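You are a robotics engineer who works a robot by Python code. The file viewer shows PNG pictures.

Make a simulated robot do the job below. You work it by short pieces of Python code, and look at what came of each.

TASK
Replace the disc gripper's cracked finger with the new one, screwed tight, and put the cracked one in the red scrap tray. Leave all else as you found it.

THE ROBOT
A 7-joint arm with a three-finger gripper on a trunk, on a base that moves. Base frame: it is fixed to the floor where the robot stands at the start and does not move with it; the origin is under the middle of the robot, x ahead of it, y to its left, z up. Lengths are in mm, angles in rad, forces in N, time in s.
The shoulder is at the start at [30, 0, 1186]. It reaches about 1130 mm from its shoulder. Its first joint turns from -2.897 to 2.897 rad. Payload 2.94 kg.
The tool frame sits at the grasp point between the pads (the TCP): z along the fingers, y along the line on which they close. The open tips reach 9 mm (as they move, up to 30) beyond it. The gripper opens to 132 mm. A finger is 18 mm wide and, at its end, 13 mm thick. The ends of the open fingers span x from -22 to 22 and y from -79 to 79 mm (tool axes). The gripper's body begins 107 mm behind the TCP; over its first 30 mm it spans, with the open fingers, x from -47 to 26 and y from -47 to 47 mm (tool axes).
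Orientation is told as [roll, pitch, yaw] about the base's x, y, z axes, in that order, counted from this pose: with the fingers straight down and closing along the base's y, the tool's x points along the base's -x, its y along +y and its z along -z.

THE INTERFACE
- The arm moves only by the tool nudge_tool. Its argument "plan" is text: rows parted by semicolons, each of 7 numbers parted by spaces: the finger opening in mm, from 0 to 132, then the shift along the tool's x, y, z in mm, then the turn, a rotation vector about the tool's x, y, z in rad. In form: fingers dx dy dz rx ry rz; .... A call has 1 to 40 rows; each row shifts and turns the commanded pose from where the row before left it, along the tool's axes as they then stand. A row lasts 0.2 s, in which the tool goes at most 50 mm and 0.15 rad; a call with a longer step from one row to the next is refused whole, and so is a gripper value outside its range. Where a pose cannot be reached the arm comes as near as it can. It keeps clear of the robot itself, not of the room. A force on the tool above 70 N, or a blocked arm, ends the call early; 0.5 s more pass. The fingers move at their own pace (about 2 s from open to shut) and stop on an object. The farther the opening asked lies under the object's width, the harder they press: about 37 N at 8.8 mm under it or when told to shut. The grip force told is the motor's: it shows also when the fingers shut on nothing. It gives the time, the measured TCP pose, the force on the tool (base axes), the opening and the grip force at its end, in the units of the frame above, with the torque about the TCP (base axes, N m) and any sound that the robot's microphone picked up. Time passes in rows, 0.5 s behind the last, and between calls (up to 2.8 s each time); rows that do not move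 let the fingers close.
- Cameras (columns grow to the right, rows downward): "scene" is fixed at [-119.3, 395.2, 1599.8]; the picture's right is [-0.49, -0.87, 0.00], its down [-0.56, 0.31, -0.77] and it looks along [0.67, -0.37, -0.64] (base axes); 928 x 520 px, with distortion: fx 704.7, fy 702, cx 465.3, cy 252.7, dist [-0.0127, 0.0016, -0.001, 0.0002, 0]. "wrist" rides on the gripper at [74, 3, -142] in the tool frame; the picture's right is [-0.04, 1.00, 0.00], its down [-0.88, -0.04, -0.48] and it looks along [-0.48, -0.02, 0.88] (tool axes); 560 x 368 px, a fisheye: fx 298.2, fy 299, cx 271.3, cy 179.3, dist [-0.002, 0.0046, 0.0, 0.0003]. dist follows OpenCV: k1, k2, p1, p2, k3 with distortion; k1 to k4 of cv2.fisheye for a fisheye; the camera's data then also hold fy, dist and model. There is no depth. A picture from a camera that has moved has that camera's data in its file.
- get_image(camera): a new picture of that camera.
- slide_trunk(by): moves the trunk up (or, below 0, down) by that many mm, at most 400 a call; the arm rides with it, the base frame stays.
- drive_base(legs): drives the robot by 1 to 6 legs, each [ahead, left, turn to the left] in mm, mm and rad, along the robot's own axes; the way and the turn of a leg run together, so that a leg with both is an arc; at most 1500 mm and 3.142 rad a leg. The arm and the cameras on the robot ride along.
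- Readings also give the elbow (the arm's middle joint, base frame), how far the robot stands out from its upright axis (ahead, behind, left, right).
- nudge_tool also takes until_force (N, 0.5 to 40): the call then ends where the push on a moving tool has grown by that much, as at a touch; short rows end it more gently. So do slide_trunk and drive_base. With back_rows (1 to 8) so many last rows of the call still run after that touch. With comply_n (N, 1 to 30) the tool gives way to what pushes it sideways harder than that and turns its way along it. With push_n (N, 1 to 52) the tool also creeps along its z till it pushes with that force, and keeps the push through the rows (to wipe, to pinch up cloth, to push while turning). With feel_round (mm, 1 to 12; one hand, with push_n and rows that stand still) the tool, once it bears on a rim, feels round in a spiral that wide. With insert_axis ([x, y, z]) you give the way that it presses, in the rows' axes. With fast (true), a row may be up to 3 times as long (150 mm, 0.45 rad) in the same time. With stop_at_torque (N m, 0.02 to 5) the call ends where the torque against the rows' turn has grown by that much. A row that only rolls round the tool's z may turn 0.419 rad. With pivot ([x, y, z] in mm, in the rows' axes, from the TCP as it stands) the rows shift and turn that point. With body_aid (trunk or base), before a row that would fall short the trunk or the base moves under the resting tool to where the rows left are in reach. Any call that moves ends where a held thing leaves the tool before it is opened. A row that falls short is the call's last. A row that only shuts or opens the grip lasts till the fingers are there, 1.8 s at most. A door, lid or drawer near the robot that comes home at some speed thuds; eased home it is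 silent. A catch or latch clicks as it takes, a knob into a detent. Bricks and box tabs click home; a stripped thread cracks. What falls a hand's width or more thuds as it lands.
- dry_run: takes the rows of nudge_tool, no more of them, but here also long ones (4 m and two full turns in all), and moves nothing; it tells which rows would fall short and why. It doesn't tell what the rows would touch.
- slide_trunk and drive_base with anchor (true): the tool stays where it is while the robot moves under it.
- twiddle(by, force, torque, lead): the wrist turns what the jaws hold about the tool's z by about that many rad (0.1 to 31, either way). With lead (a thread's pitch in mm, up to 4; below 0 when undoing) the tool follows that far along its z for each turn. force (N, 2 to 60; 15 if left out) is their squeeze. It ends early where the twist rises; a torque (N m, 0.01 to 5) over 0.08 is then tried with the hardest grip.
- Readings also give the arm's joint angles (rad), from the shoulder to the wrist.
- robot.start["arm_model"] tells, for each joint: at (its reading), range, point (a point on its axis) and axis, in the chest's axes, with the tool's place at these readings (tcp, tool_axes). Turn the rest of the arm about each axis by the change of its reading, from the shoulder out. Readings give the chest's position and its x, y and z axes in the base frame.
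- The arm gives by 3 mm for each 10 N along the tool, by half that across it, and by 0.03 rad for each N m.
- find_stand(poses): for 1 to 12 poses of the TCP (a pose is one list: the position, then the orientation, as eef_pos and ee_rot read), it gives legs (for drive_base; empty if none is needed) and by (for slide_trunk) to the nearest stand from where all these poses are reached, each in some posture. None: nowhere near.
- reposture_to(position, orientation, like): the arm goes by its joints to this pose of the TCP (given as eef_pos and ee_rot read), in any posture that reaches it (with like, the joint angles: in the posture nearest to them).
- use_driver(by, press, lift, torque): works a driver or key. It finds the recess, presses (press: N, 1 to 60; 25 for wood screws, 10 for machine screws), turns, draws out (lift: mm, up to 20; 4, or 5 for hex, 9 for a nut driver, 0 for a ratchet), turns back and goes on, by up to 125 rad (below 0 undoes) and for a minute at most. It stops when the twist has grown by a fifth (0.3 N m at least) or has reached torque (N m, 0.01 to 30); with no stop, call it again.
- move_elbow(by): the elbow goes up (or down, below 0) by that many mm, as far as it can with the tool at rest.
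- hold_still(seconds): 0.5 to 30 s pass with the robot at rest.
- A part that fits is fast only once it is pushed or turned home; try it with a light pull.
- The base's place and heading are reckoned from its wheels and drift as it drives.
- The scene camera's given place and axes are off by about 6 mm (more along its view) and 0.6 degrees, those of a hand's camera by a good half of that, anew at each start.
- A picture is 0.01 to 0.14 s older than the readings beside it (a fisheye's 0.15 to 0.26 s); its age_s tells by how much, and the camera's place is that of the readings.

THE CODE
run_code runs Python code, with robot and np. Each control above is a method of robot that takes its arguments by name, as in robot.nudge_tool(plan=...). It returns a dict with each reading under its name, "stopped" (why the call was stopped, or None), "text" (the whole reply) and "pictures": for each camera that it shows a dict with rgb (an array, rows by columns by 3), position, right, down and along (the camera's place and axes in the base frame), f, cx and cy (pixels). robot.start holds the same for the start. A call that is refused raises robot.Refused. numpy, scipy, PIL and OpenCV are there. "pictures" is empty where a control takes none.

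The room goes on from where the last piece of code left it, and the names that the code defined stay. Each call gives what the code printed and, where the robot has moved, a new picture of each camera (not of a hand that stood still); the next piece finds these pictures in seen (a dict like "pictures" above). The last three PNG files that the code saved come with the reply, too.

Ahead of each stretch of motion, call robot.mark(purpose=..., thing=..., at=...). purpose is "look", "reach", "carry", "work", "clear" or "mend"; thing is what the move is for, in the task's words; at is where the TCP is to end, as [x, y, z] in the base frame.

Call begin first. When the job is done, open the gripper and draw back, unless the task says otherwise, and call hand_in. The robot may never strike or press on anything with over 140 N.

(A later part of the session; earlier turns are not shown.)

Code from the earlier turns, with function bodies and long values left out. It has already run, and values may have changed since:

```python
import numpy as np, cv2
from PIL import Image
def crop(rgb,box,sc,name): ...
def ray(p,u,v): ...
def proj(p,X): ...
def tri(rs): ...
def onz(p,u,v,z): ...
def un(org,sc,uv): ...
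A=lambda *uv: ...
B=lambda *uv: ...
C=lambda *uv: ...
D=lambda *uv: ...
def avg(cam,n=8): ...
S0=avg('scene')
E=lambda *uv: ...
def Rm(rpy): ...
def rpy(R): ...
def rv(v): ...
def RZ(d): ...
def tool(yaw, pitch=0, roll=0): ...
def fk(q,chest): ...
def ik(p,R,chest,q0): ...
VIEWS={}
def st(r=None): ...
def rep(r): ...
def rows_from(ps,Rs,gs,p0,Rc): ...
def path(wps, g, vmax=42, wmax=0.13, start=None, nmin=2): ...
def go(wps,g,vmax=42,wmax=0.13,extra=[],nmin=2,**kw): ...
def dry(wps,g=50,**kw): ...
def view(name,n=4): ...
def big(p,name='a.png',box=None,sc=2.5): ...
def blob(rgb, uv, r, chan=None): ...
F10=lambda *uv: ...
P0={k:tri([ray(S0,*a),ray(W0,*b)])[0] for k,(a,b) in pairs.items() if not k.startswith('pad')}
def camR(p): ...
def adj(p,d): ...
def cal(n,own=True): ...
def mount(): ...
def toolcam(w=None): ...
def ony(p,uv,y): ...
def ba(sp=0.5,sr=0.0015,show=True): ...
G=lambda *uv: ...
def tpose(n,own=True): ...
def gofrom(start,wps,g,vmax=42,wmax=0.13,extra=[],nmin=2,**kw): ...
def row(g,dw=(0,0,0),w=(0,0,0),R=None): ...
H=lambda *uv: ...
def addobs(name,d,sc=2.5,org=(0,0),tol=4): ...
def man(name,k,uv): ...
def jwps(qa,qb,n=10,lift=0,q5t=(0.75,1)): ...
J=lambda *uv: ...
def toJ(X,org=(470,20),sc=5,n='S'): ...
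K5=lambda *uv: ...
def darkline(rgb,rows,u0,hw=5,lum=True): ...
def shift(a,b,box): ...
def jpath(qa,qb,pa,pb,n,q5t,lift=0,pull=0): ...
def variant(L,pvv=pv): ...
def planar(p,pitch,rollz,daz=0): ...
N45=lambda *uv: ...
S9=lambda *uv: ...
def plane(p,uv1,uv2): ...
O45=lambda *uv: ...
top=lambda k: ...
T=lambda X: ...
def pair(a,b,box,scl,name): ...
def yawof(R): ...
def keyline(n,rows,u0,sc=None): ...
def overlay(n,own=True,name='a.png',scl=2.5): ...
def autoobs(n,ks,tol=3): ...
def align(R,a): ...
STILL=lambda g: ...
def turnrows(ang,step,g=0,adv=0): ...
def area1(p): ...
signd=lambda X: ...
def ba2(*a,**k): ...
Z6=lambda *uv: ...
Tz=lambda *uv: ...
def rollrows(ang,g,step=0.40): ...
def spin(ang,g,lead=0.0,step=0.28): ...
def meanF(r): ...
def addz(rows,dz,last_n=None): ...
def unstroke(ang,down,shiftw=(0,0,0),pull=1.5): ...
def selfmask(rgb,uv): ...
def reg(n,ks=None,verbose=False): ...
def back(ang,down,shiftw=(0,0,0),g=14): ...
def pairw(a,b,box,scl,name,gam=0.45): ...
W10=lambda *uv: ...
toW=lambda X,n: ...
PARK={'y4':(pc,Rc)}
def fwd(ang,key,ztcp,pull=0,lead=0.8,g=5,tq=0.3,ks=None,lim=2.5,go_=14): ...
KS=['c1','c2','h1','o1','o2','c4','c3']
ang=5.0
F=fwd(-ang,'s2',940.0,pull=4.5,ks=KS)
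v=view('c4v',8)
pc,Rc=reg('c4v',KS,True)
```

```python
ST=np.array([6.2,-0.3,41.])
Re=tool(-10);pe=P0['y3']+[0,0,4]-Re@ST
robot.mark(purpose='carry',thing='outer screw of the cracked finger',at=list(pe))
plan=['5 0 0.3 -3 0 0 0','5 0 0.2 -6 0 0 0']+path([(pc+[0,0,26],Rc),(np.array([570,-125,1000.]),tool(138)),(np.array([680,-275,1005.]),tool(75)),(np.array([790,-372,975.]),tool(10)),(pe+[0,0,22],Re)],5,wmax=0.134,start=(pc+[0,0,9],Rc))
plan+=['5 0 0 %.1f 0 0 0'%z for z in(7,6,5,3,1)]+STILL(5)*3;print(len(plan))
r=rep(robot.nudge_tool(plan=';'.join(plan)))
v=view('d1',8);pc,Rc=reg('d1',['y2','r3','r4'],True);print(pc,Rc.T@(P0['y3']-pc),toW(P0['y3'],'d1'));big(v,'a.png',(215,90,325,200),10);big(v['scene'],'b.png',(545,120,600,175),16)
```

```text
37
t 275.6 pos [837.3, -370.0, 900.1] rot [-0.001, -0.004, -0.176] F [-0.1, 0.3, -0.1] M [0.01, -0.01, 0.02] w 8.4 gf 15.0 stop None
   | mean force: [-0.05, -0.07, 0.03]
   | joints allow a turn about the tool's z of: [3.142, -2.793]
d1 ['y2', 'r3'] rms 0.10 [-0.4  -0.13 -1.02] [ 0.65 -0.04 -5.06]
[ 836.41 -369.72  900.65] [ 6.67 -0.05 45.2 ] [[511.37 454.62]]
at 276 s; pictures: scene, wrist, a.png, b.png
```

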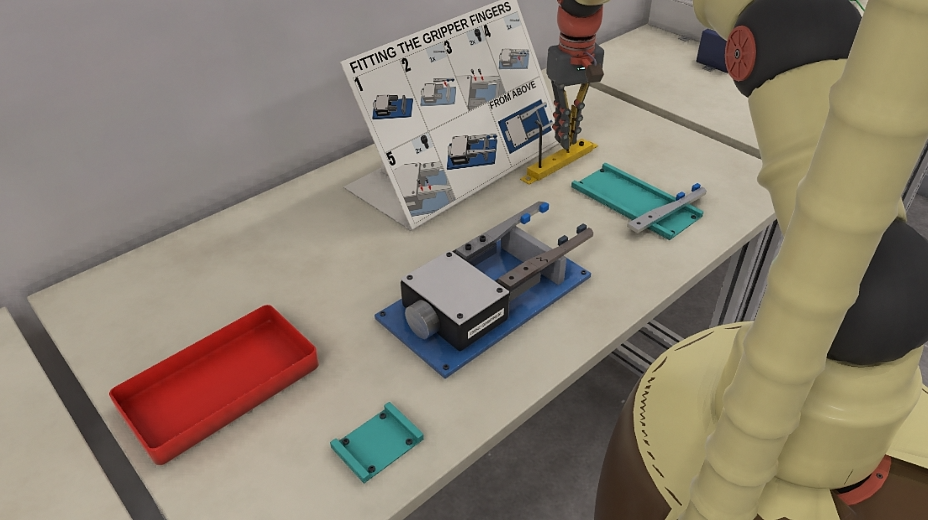

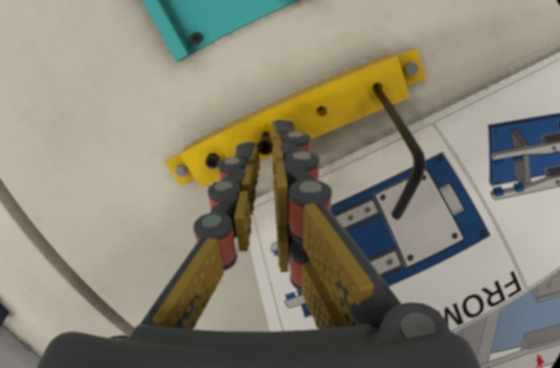

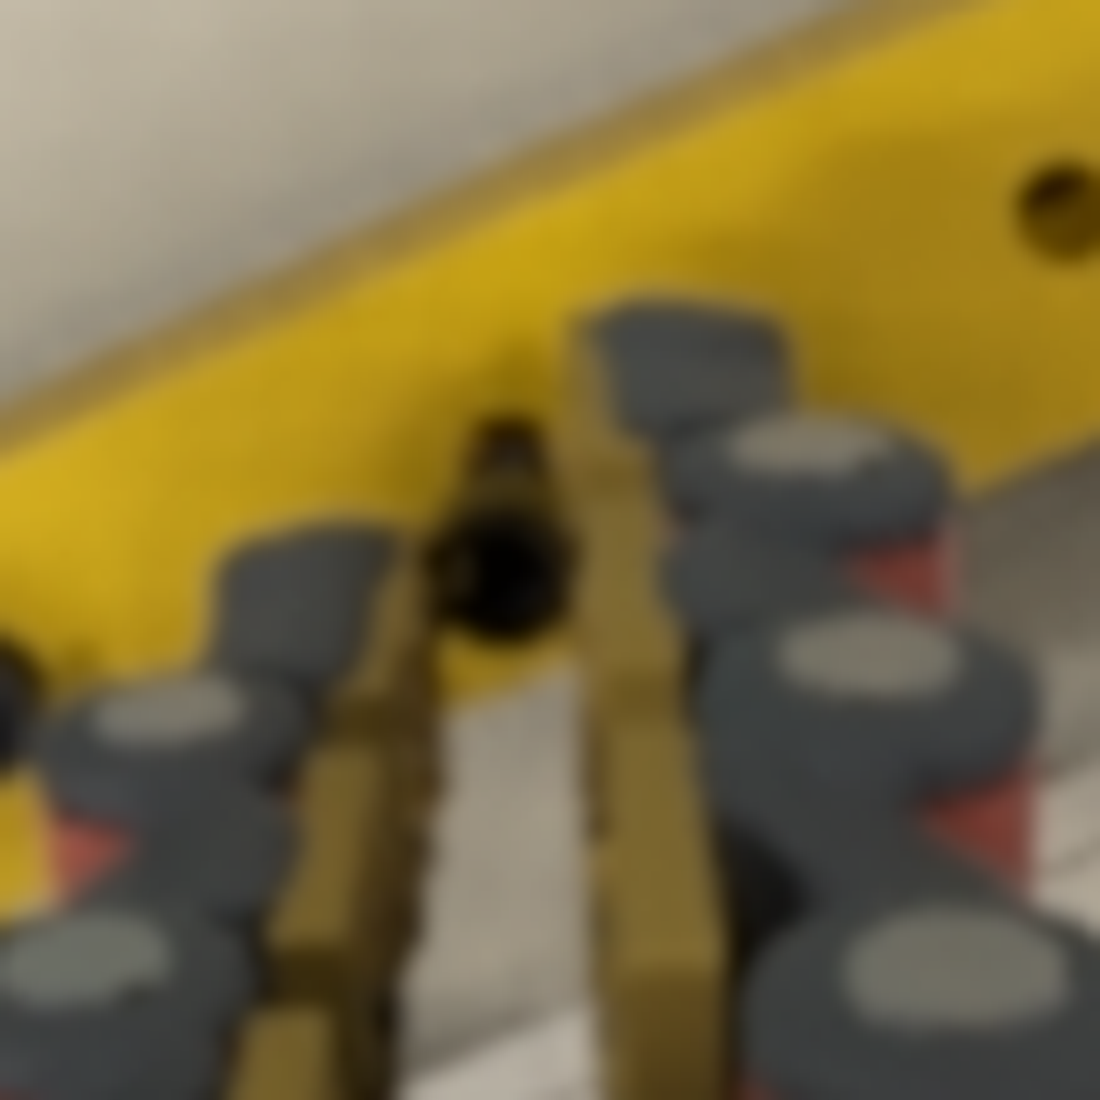

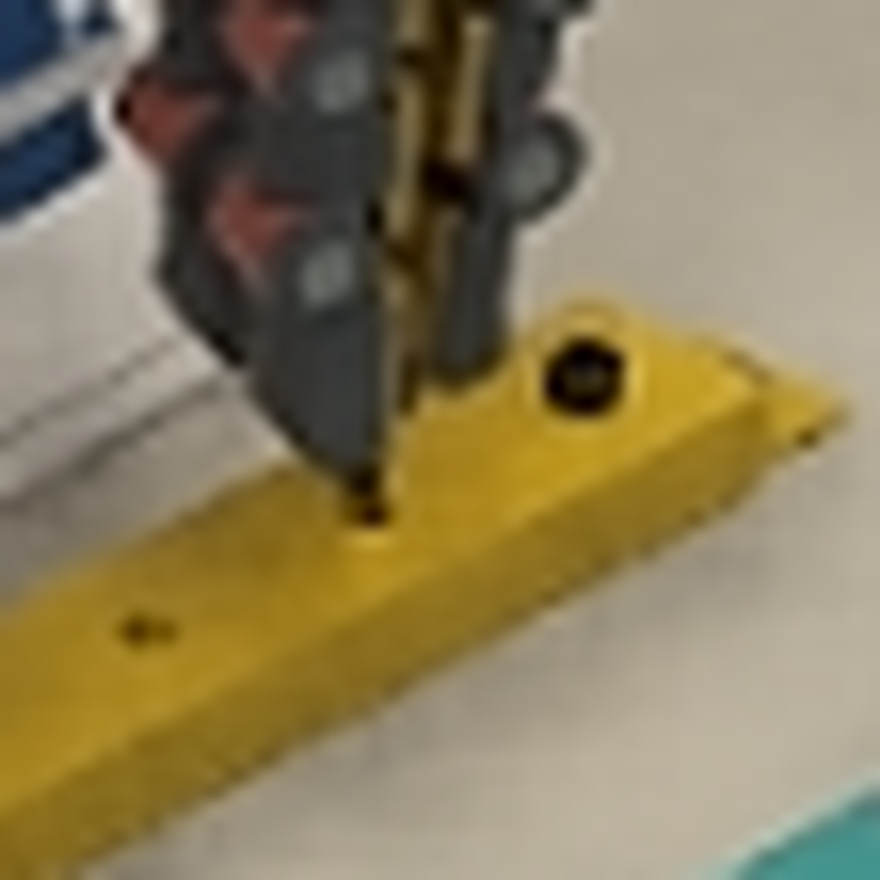

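```python
robot.mark(purpose='carry',thing='outer screw of the cracked finger',at=list(pc+[0,0,-16]))
rows=['5 0.1 0 1.5 0 0 0','5 0 0 1.5 0 0 0']+['5 0 0 1.1 0 0 0']*3+['5 0 0 2.3 0 0 0']*3+['5 0 0 1.0 0 0 0']*5
r=rep(robot.nudge_tool(plan=';'.join(rows),until_force=3))
v=view('d2',8);pc,Rc=reg('d2',['y2','r3'],True);print(pc,Rc.T@(P0['y3']-pc));big(v,'a.png',(215,90,325,200),10)
```

```text
t 278.8 pos [837.1, -370.8, 885.1] rot [-0.001, -0.004, -0.176] F [0.8, -0.9, -0.3] M [0.0, -0.04, -0.03] w 8.4 gf 15.7 stop stopped in row 13: the force on the tool changed by as much as was asked; the commanded pose now lies on the row's line, as far along as the tool got
   | joints allow a turn about the tool's z of: [3.142, -2.793]
   | stopped in row 13: the force on the tool changed by as much as was asked; the commanded pose now lies on the row's line, as far along as the tool got
d2 ['y2', 'r3'] rms 0.11 [ 0.81  1.12 -1.41] [-0.75  1.89 -3.55]
[ 836.5  -368.58  886.67] [ 6.49 -1.27 31.22]
at 279 s; pictures: scene, wrist, a.png
```

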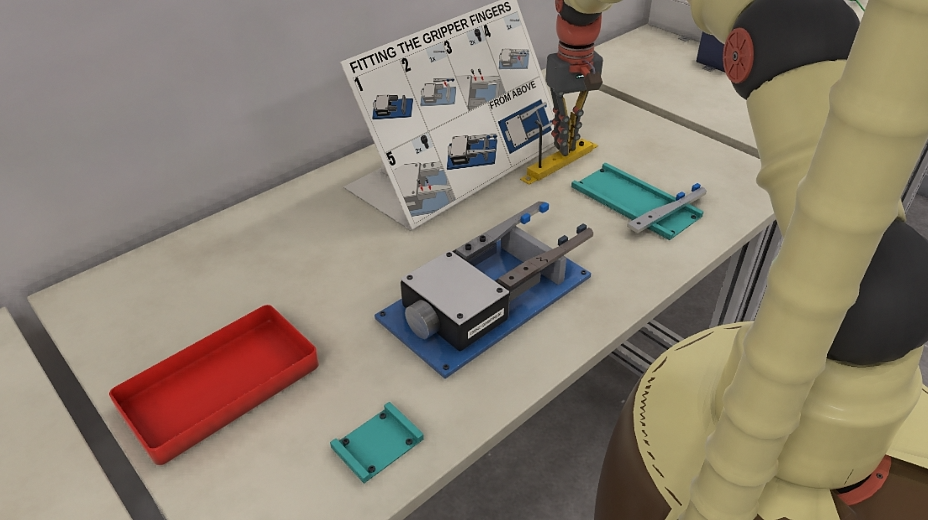

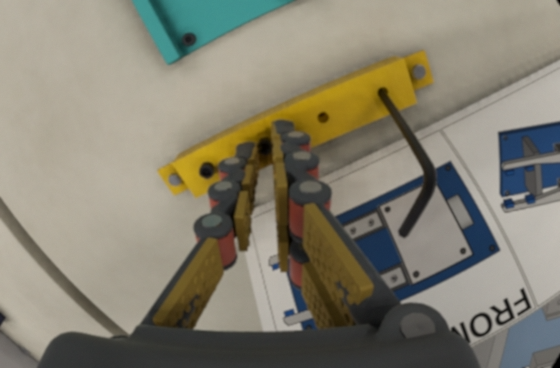

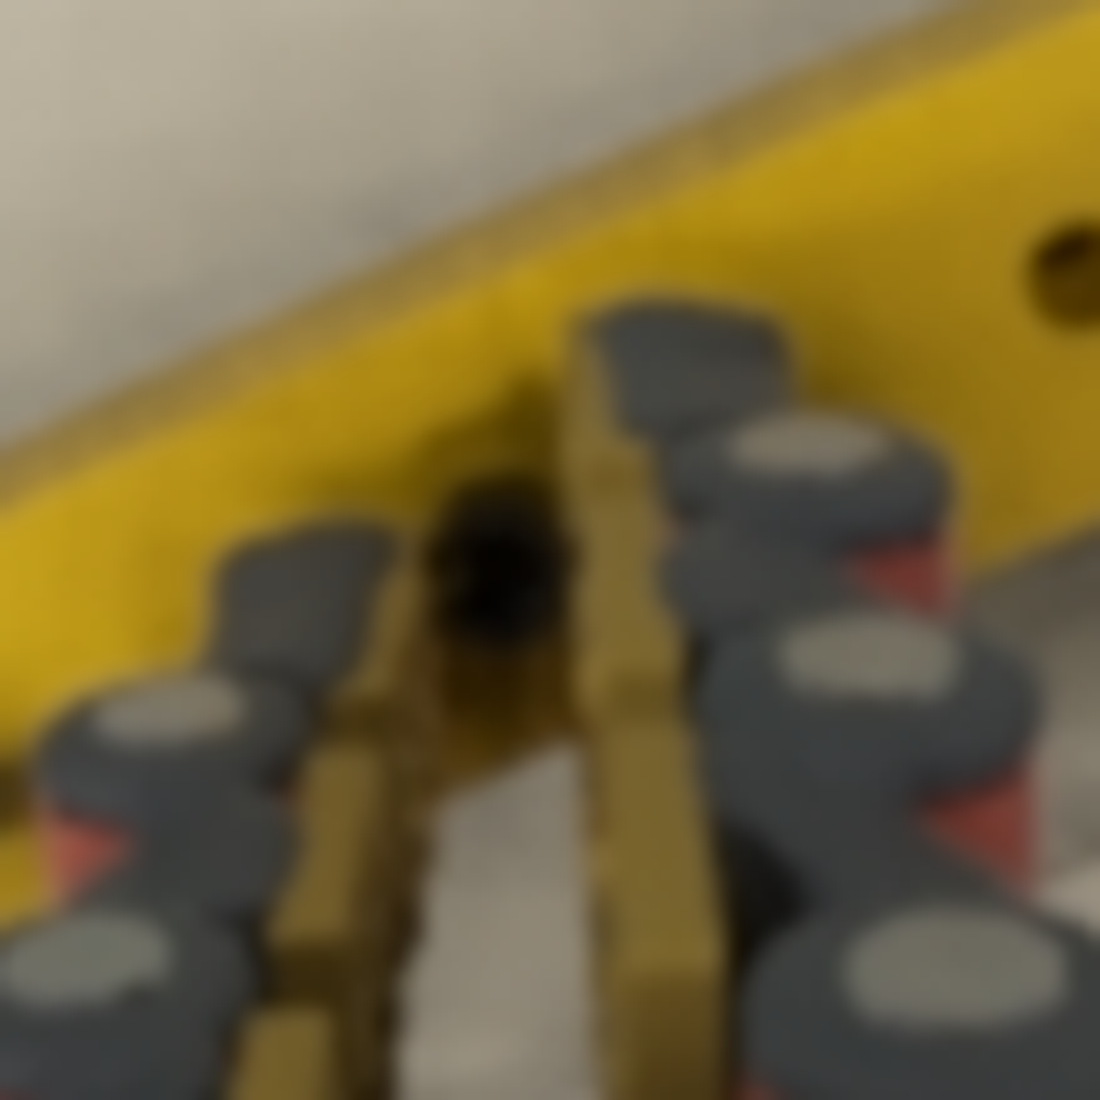

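```python
def ortho(n,org,ud,z,ur=(-30,190),wr=(-35,35),ppm=6,rgb=None):
    p=cal(n);img=rgb if rgb is not None else (S0['rgb'] if n=='S' else VIEWS[n]['rgb'])
    ud=np.r_[ud[:2],0];ud/=np.linalg.norm(ud);wd=np.array([-ud[1],ud[0],0])
    U,W=np.meshgrid(np.arange(ur[0],ur[1],1/ppm),np.arange(wr[1],wr[0],-1/ppm))
    X=np.r_[org[:2],z]+U[...,None]*ud+W[...,None]*wd;uv=proj(p,X.reshape(-1,3)).reshape(*U.shape,2).astype(np.float32)
    o=cv2.remap(img,uv[...,0],uv[...,1],cv2.INTER_CUBIC);o=(255*(o/255.)**0.7).astype(np.uint8)
    for u in range(ur[0],ur[1],10): x=int((u-ur[0])*ppm);cv2.line(o,(x,0),(x,8 if u%50 else 18),(255,0,0),1)
    for w in range(-30,31,10): y=int((wr[1]-w)*ppm);cv2.line(o,(0,y),(10 if w else 25,y),(255,0,0),1)
    return o
ud=P0['s2']-P0['s1'];print(np.linalg.norm(ud),np.degrees(np.arctan2(ud[1],ud[0])));un_=P0['nh2']-P0['nh1'];print(P0['nh1'],P0['nh2'],np.linalg.norm(un_),np.degrees(np.arctan2(un_[1],un_[0])))
Image.fromarray(np.vstack([ortho('B',P0['s1'],ud,907),ortho('c3v',P0['s1'],ud,907),ortho('S',P0['s1'],ud,907,rgb=v['scene']['rgb'])])).save('a.png')
Image.fromarray(np.vstack([ortho('A',P0['nh1'],un_,P0['nh1'][2]),ortho('S',P0['nh1'],un_,P0['nh1'][2])])).save('b.png')
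```

```text
30.05133137858687 -76.56791670770662
[ 577.36 -334.83  858.78] [ 582.46 -364.31  858.51] 29.926377687442823 -80.19590197477818
at 279 s; pictures: a.png, b.png
```

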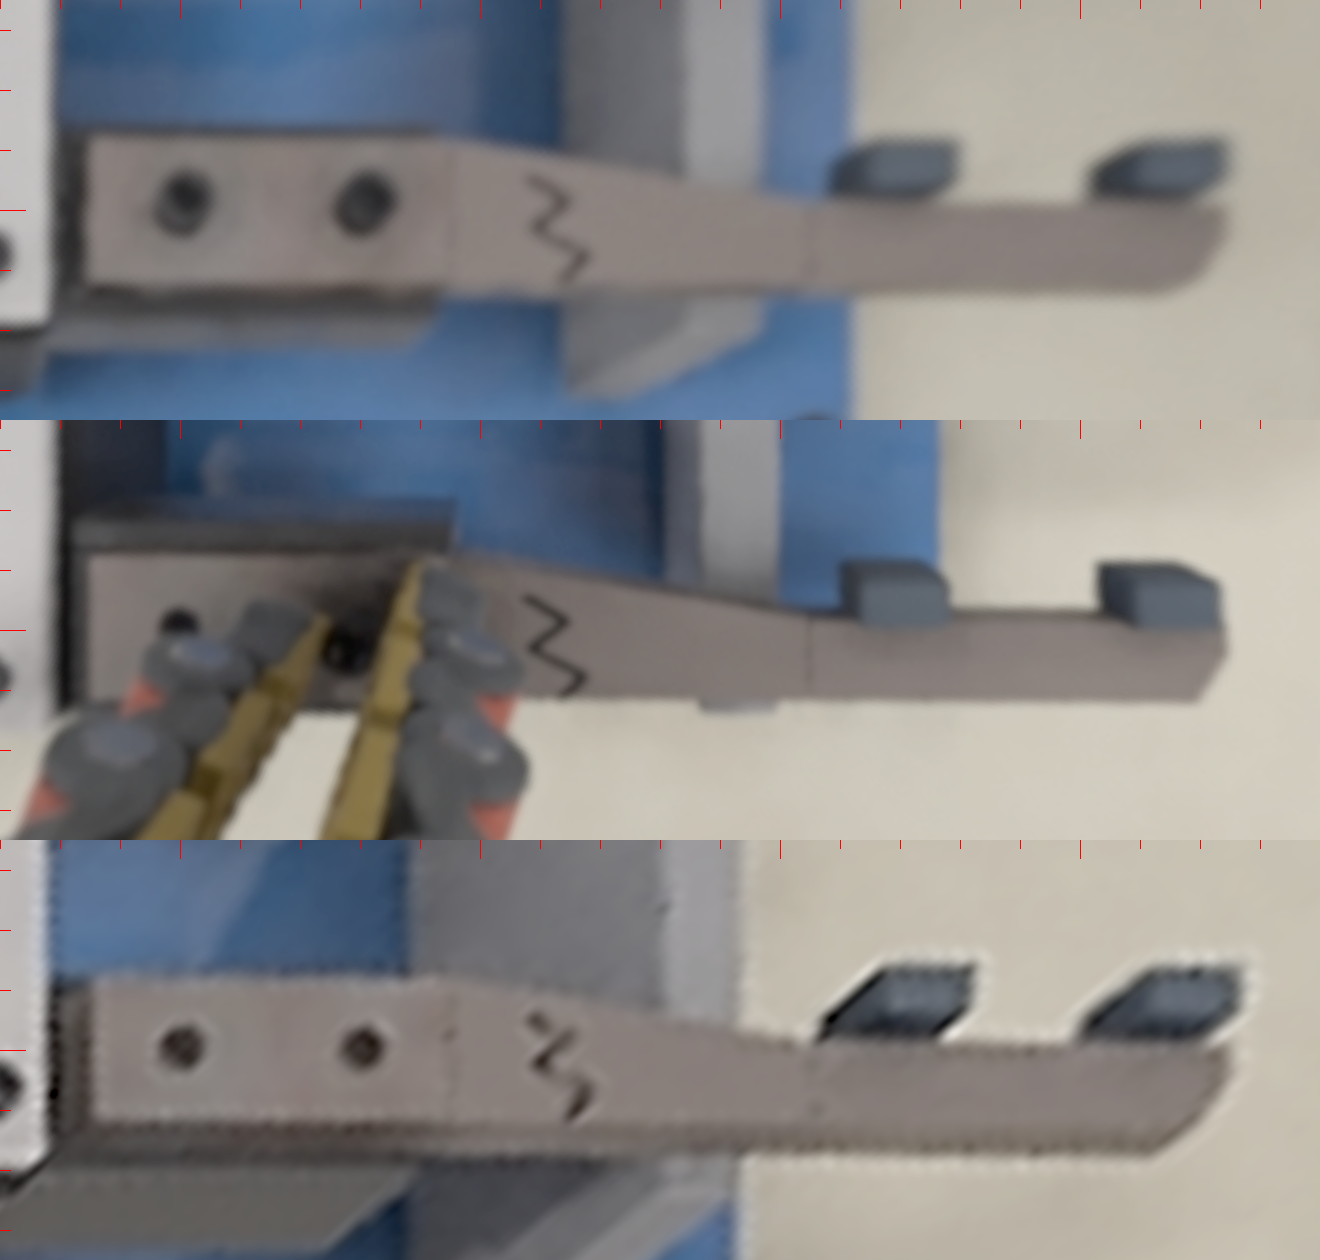

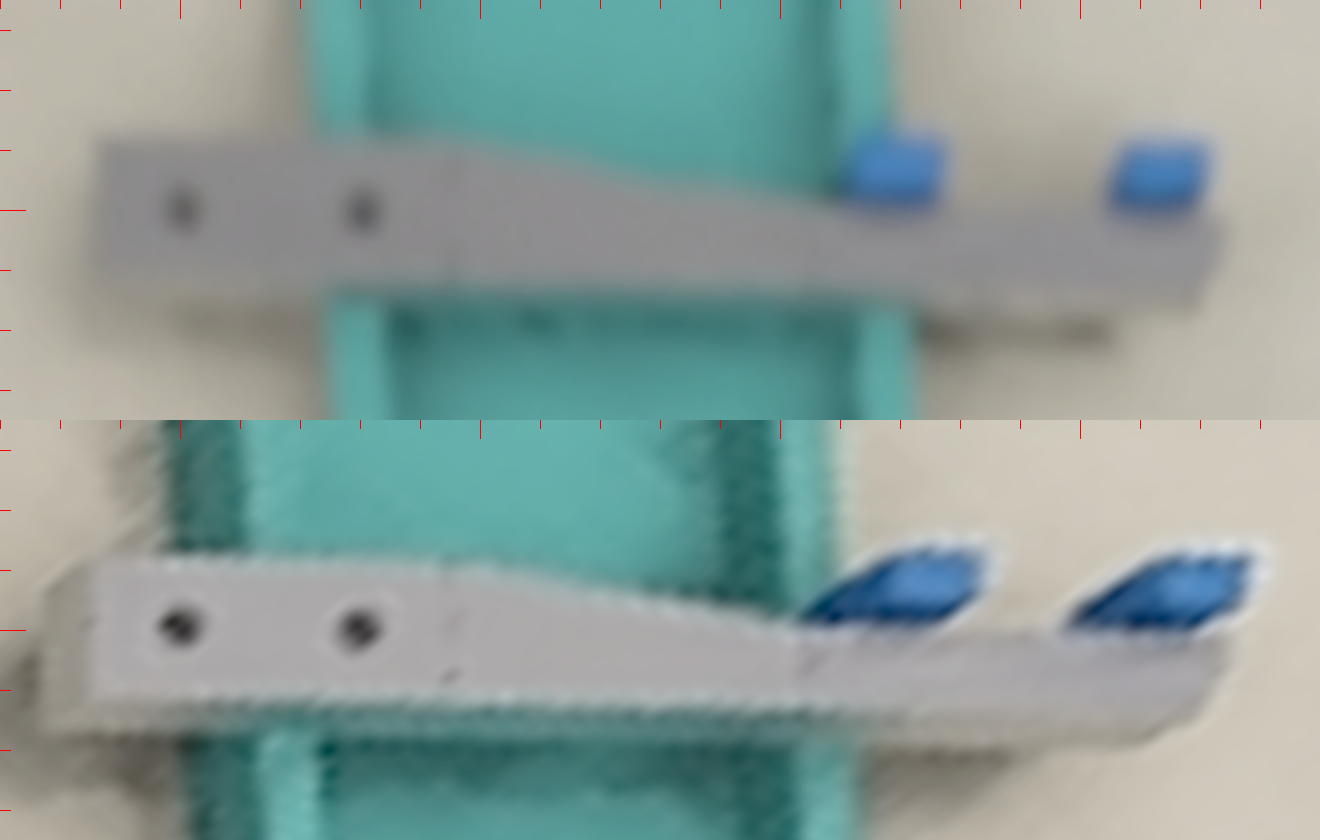

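```python
PARK['y3']=(pc,Rc)
print([tri([ray(cal('S'),*a),ray(cal('C'),*b)]) for a,b in [((317.5,350),(452,141)),((270,305),(554,146))]])
TR=[onz(cal('S'),*uv,872) for uv in[(110,392),(270,305),(318,350),(157,452)]];print(TR,np.mean(TR,0))
def fr(org,ud):
    u=np.r_[ud[:2],0];u/=np.linalg.norm(u);return lambda a,b,z:np.r_[org[:2],z]+a*u+b*np.array([-u[1],u[0],0])
FO=fr(P0['s1'],ud);Rf=tool(-87);pf=FO(68.1,-2.8,900.8+29.3)
robot.mark(purpose='reach',thing='cracked finger',at=list(pf))
plan=[row(16)]+path([(pc+[0,0,25],Rc),(np.array([790,-365,970.]),tool(-22)),(np.array([680,-260,995.]),tool(-52)),(pf+[20,-20,50],tool(-82)),(pf+[0,0,18],Rf)],(16,40,0.35),start=(pc,Rc))+STILL(40)*3
r=rep(robot.nudge_tool(plan=';'.join(plan)))
v=view('e1',6);pc,Rc=reg('e1',None,True);print(pc,pf);big(v)
```

```text
[(array([532.57, 245.52, 891.15]), [6.1, 6.1]), (array([667.27, 275.12, 881.26]), [1.3, 1.3])]
[array([619.4 , 503.34, 872.  ]), array([675.58, 274.17, 872.  ]), array([557.02, 244.05, 872.  ]), array([495.87, 468.17, 872.  ])] [586.97 372.43 872.  ]
t 283.7 pos [536.6, -109.8, 948.7] rot [-0.007, 0.005, -1.521] F [0.2, -0.2, 0.1] M [-0.02, -0.03, 0.02] w 39.9 gf 0.2 stop None
   | mean force: [0.19, 0.11, 0.0]
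   | joints allow a turn about the tool's z of: [1.396, -4.538]
e1 ['o1', 'o2'] rms 0.07 [-0.46  0.03 -0.21] [ 0.06 -0.45 -0.29]
[ 534.57 -108.42  948.88] [ 533.96 -108.44  930.1 ]
at 284 s; pictures: scene, wrist, a.png
```

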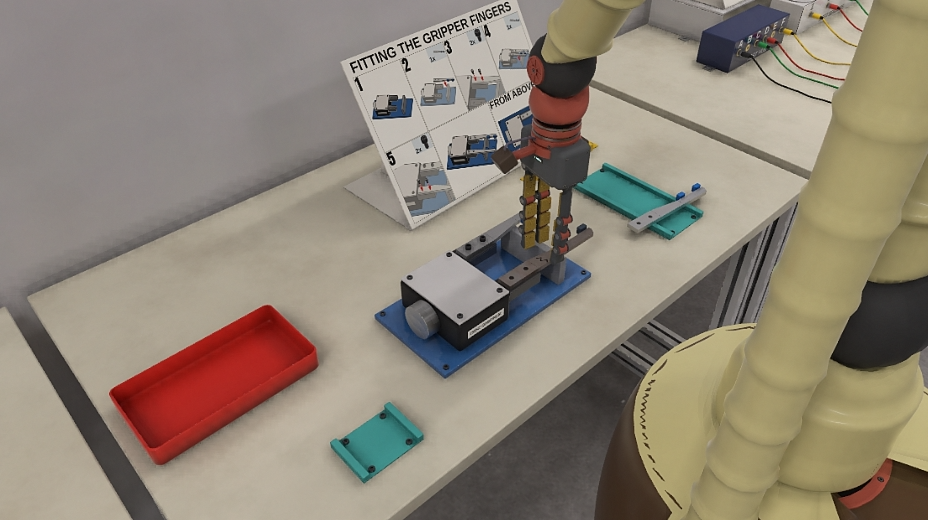

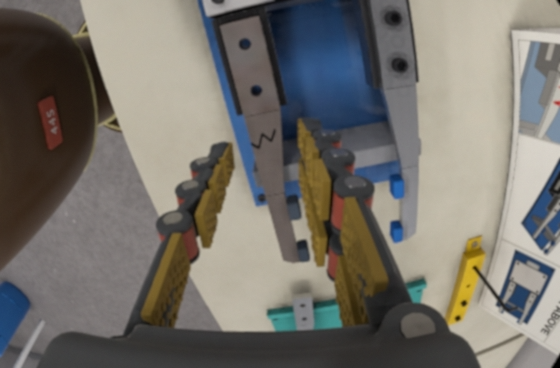

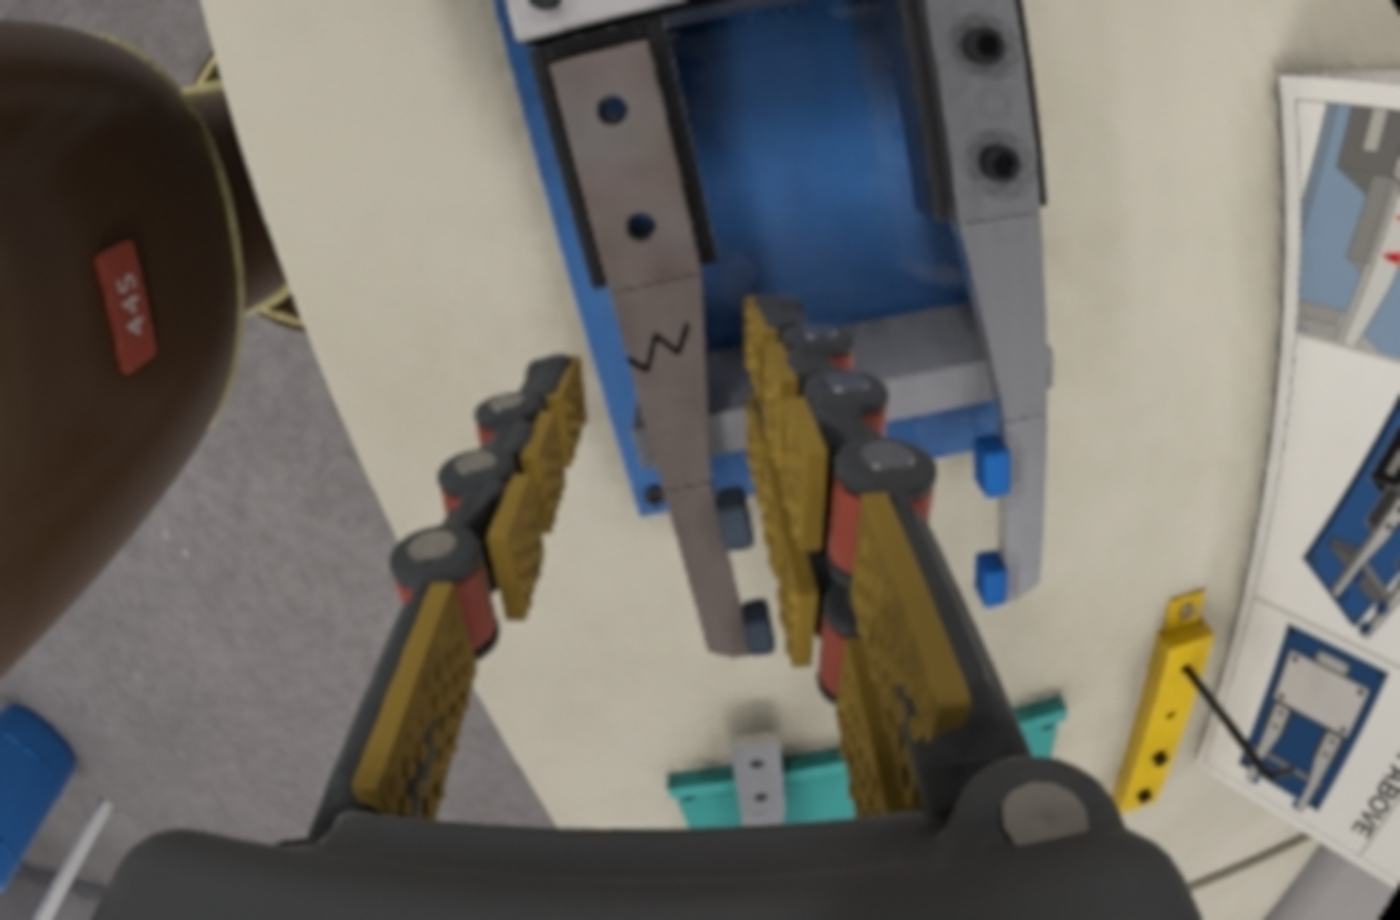

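```python
d=Rc.T@(pf-pc);plan=['%.1f %.3f %.3f %.3f 0 0 0'%(g,*(d*f)) for g,f in((36,.25),(33,.35),(30,.28),(30,.12))]+STILL(30)+STILL(15)*3
r=rep(robot.nudge_tool(plan=';'.join(plan)))
v=view('e2',8);pc,Rc=reg('e2',None,True);print(pc,pf);big(v,'a.png',(190,0,350,160),7)
```

```text
t 286.4 pos [535.4, -108.6, 930.0] rot [-0.006, -0.001, -1.514] F [-0.9, -0.2, -0.2] M [0.04, 0.03, 0.1] w 21.7 gf 21.8 stop None
   | mean force: [-0.67, -0.25, 0.44]
   | joints allow a turn about the tool's z of: [1.396, -4.538]
e2 ['o1', 'o2'] rms 0.06 [-1.04 -1.44 -0.35] [ 1.59 -0.93 -0.77]
[ 534.06 -108.99  929.29] [ 533.96 -108.44  930.1 ]
at 286 s; pictures: scene, wrist, a.png
```

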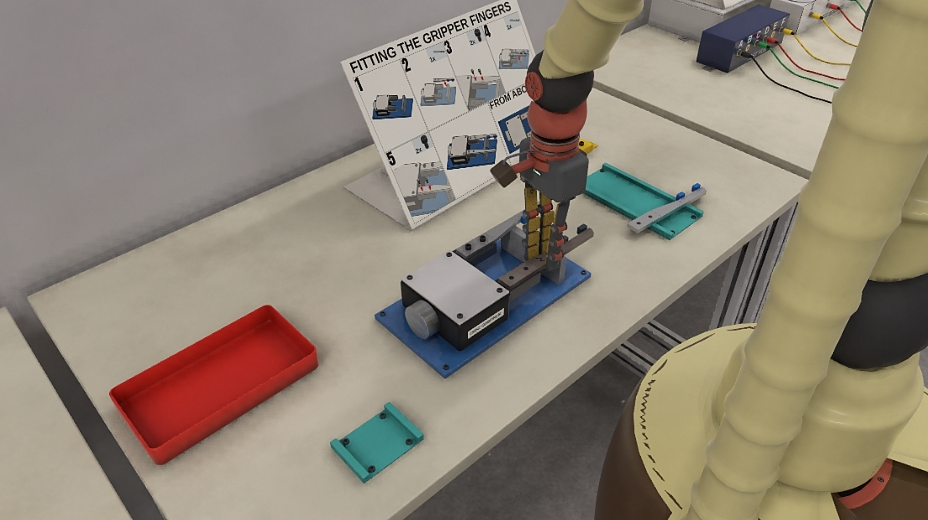

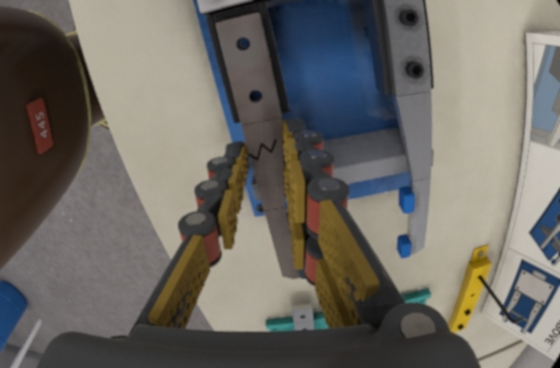

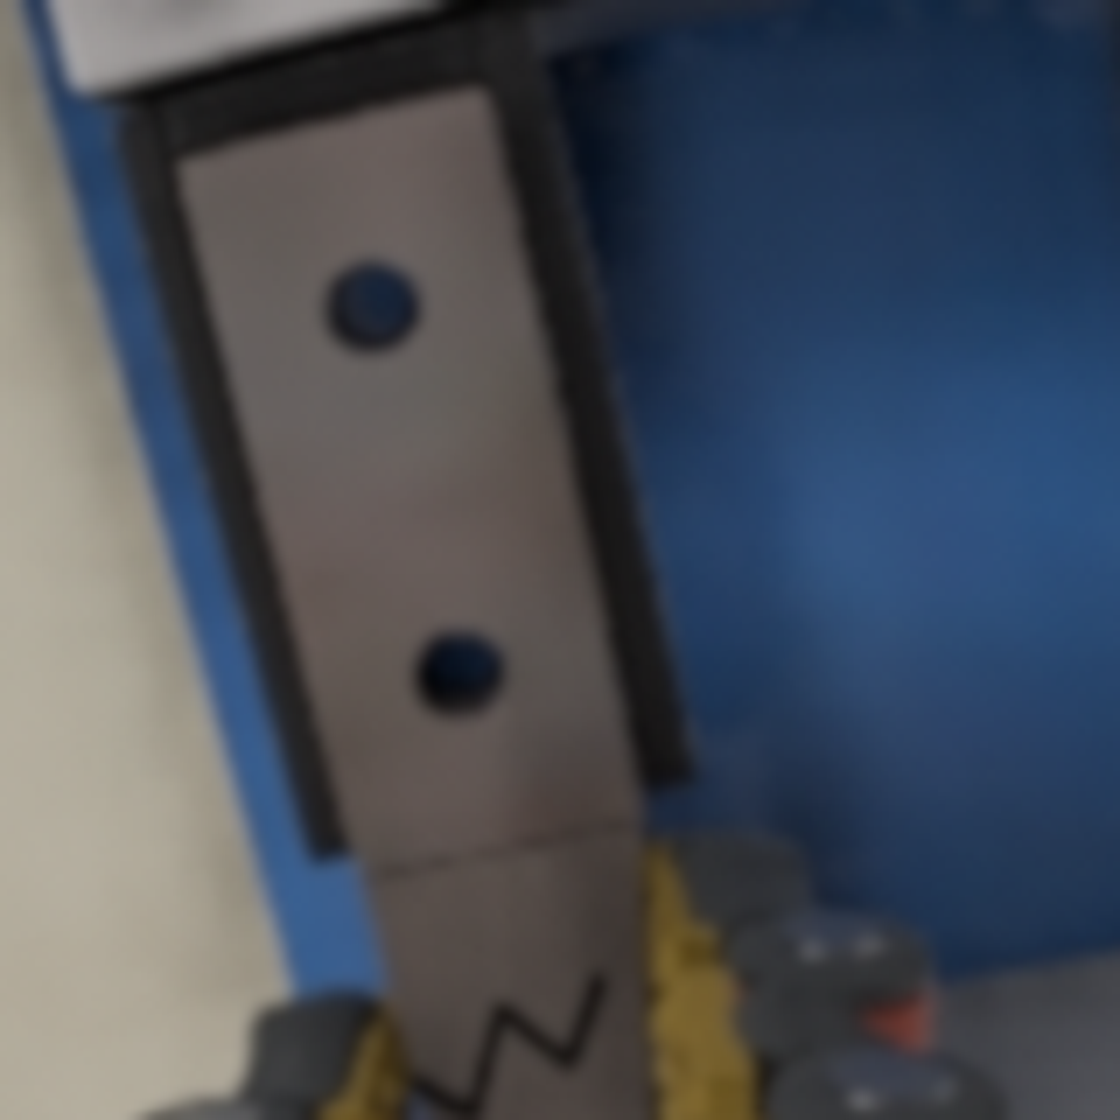

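```python
REF=(pc,Rc)
pt=np.array([584,383,871.])
robot.mark(purpose='carry',thing='cracked finger',at=list(pt))
plan=['15 0 0 -3 0 0 0','15 0 0 -8 0 0 0']+path([(pc+[0,3,42],Rc),(np.array([545,-20,992.]),Rf),(np.array([575,250,985.]),Rf),(pt+[0,-8,75],Rf),(pt+[0,0,14],Rf)],15,start=(pc+[0,0,11],Rc))+STILL(15)
r=rep(robot.nudge_tool(plan=';'.join(plan)))
v=view('e3',4);big(v);big(v['scene'],'b.png',(470,215,600,310),10)
```

```text
t 291.0 pos [588.2, 382.4, 884.8] rot [-0.002, 0.004, -1.524] F [0.2, 0.3, -1.6] M [0.02, 0.04, -0.02] w 21.7 gf 21.8 stop None
   | joints allow a turn about the tool's z of: [0.698, -5.236]
at 291 s; pictures: scene, wrist, a.png, b.png
```

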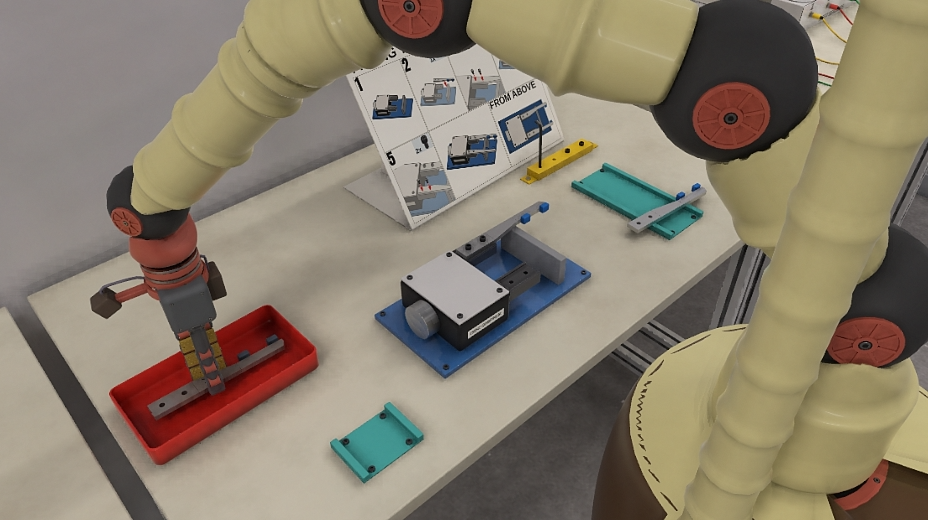

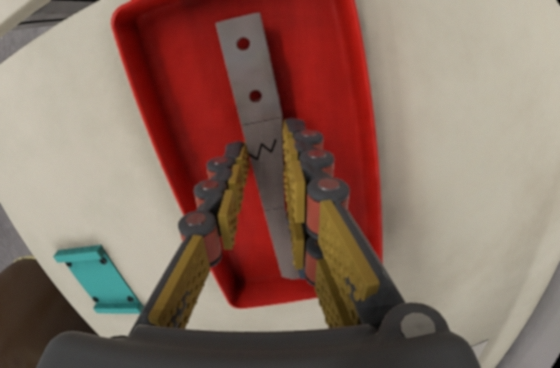

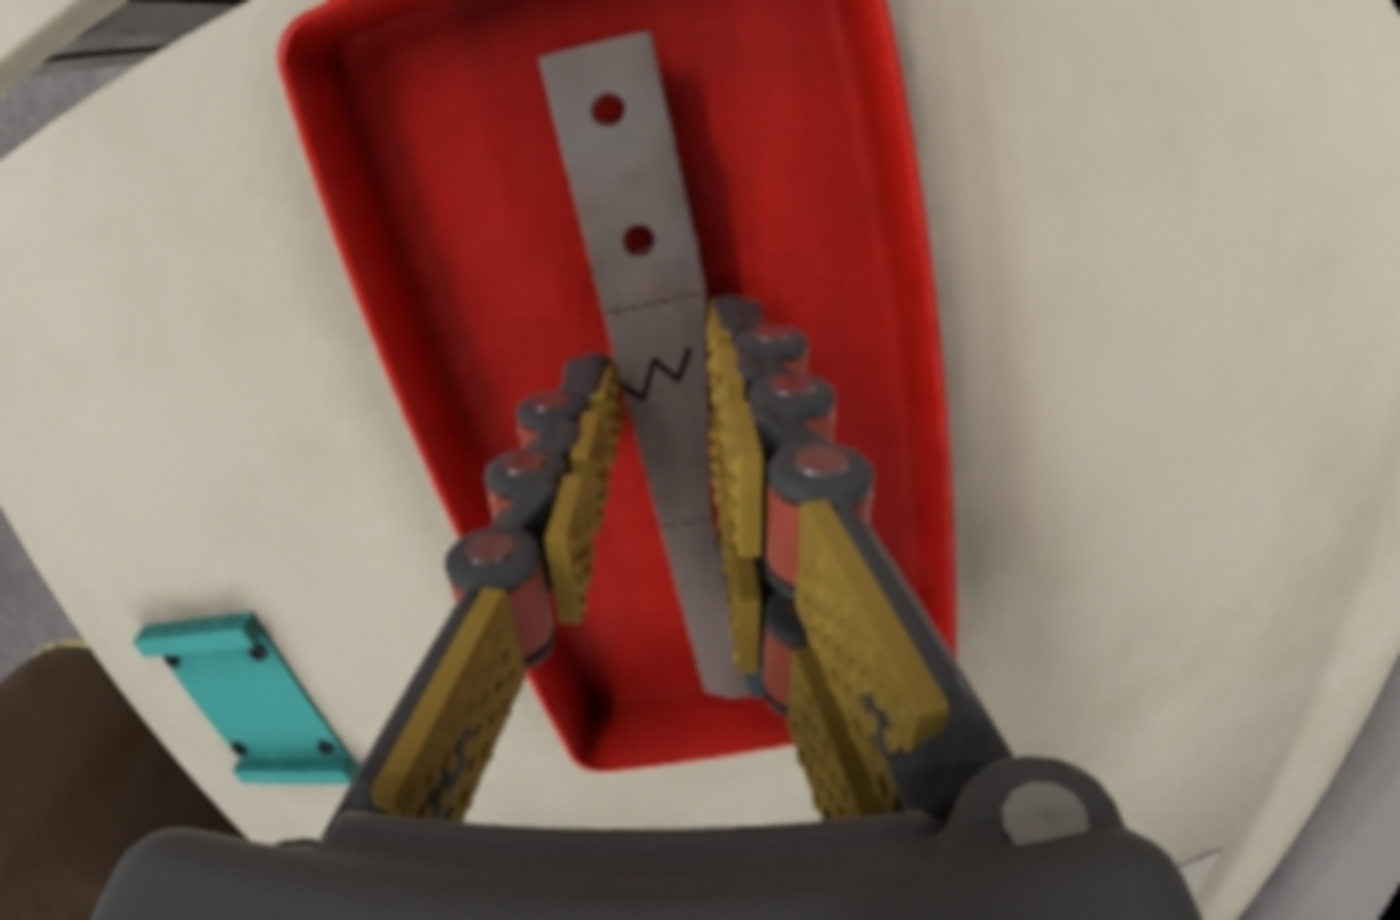

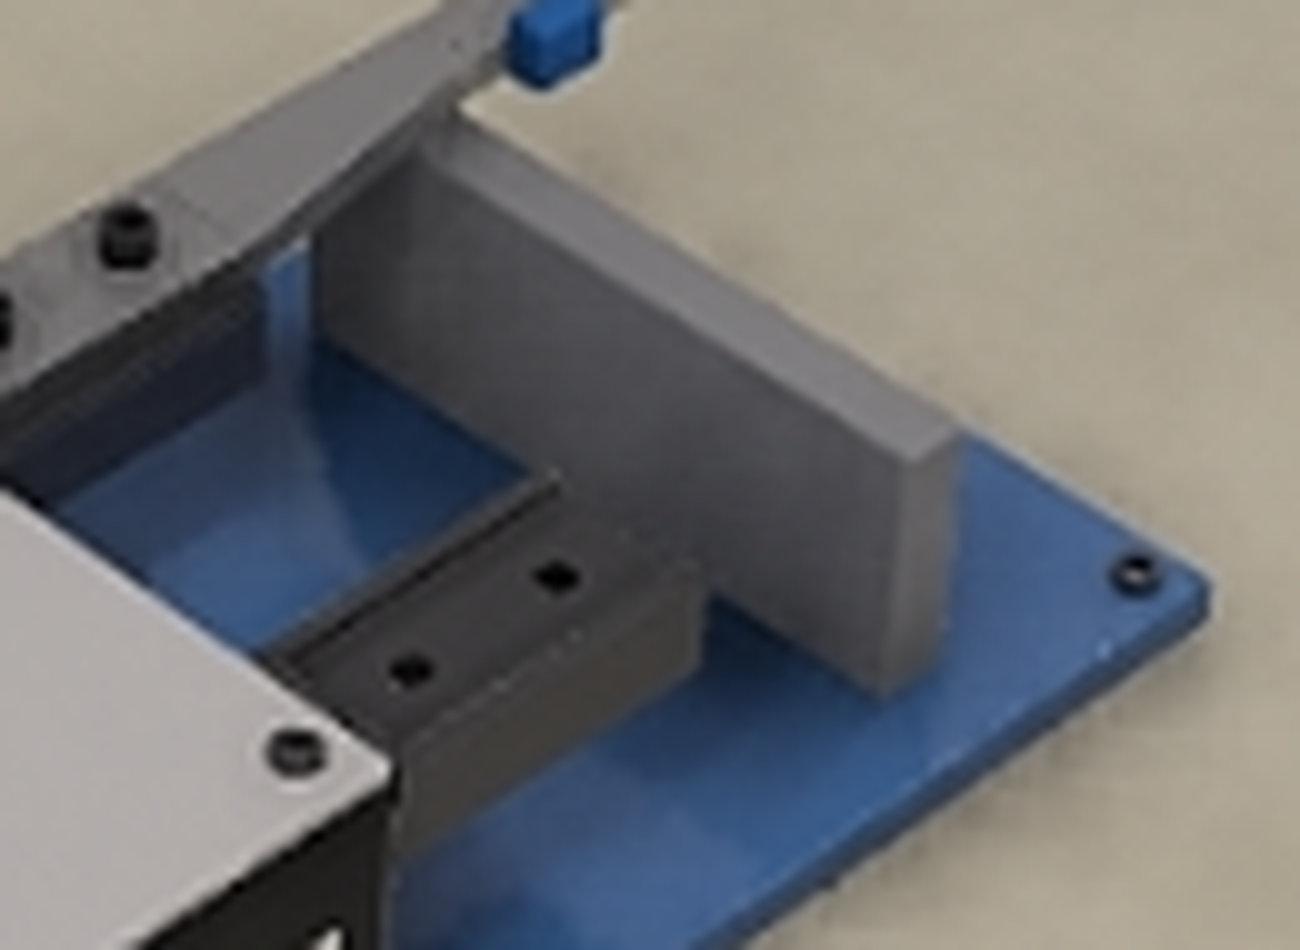

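```python
SEAT=v['scene']
r=rep(robot.nudge_tool(plan=';'.join(['15 0 0 4 0 0 0']*2+['15 0 0 2 0 0 0']*7),until_force=3))
```

```text
t 292.9 pos [587.5, 383.1, 873.0] rot [-0.002, 0.002, -1.524] F [-0.1, 0.6, -1.5] M [0.05, 0.01, -0.01] w 21.7 gf 21.6 stop stopped in row 7: the force on the tool changed by as much as was asked; the commanded pose now lies on the row's line, as far along as the tool got
   | joints allow a turn about the tool's z of: [0.698, -5.236]
   | stopped in row 7: the force on the tool changed by as much as was asked; the commanded pose now lies on the row's line, as far along as the tool got
at 293 s; pictures: scene, wrist
```

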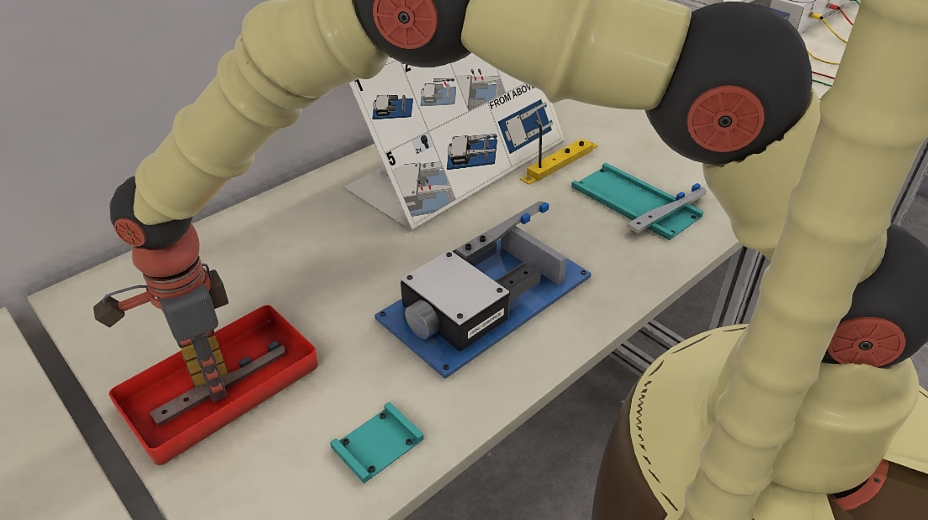

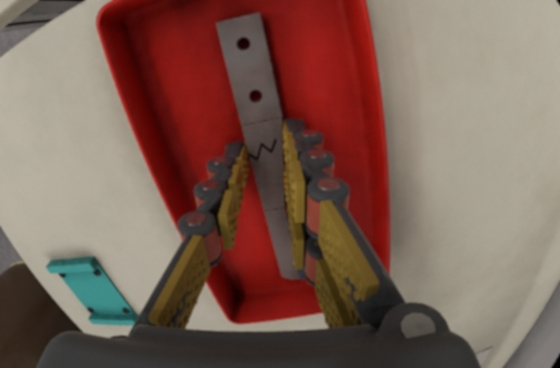

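```python
pc,Rc=st()
FN=fr(P0['nh1'],[np.cos(np.radians(-80.8)),np.sin(np.radians(-80.8))]);Rn=tool(-91.2);pn=FN(68.6,-2.8,881.5)
robot.mark(purpose='clear',thing='cracked finger',at=list(pc+[0,0,60]))
plan=[row(38)]+path([(pc+[0,0,55],Rc),(np.array([580,290,975.]),Rf),(np.array([560,0,995.]),Rf),(np.array([572,-290,975.]),Rn),(pn+[0,12,50],Rn),(pn+[0,0,18],Rn)],38,start=(pc,Rc))+STILL(38)*3
robot.mark(purpose='reach',thing='new finger',at=list(pn))
r=rep(robot.nudge_tool(plan=';'.join(plan)))
v=view('f1',6);big(v)
```

```text
t 300.5 pos [586.6, -402.9, 900.0] rot [0.002, 0.004, -1.59] F [-0.9, 0.3, 0.4] M [0.01, -0.05, 0.01] w 38.0 gf 0.0 stop None
   | mean force: [-0.05, -0.21, -0.04]
   | joints allow a turn about the tool's z of: [1.92, -4.014]
at 301 s; pictures: scene, wrist, a.png
```

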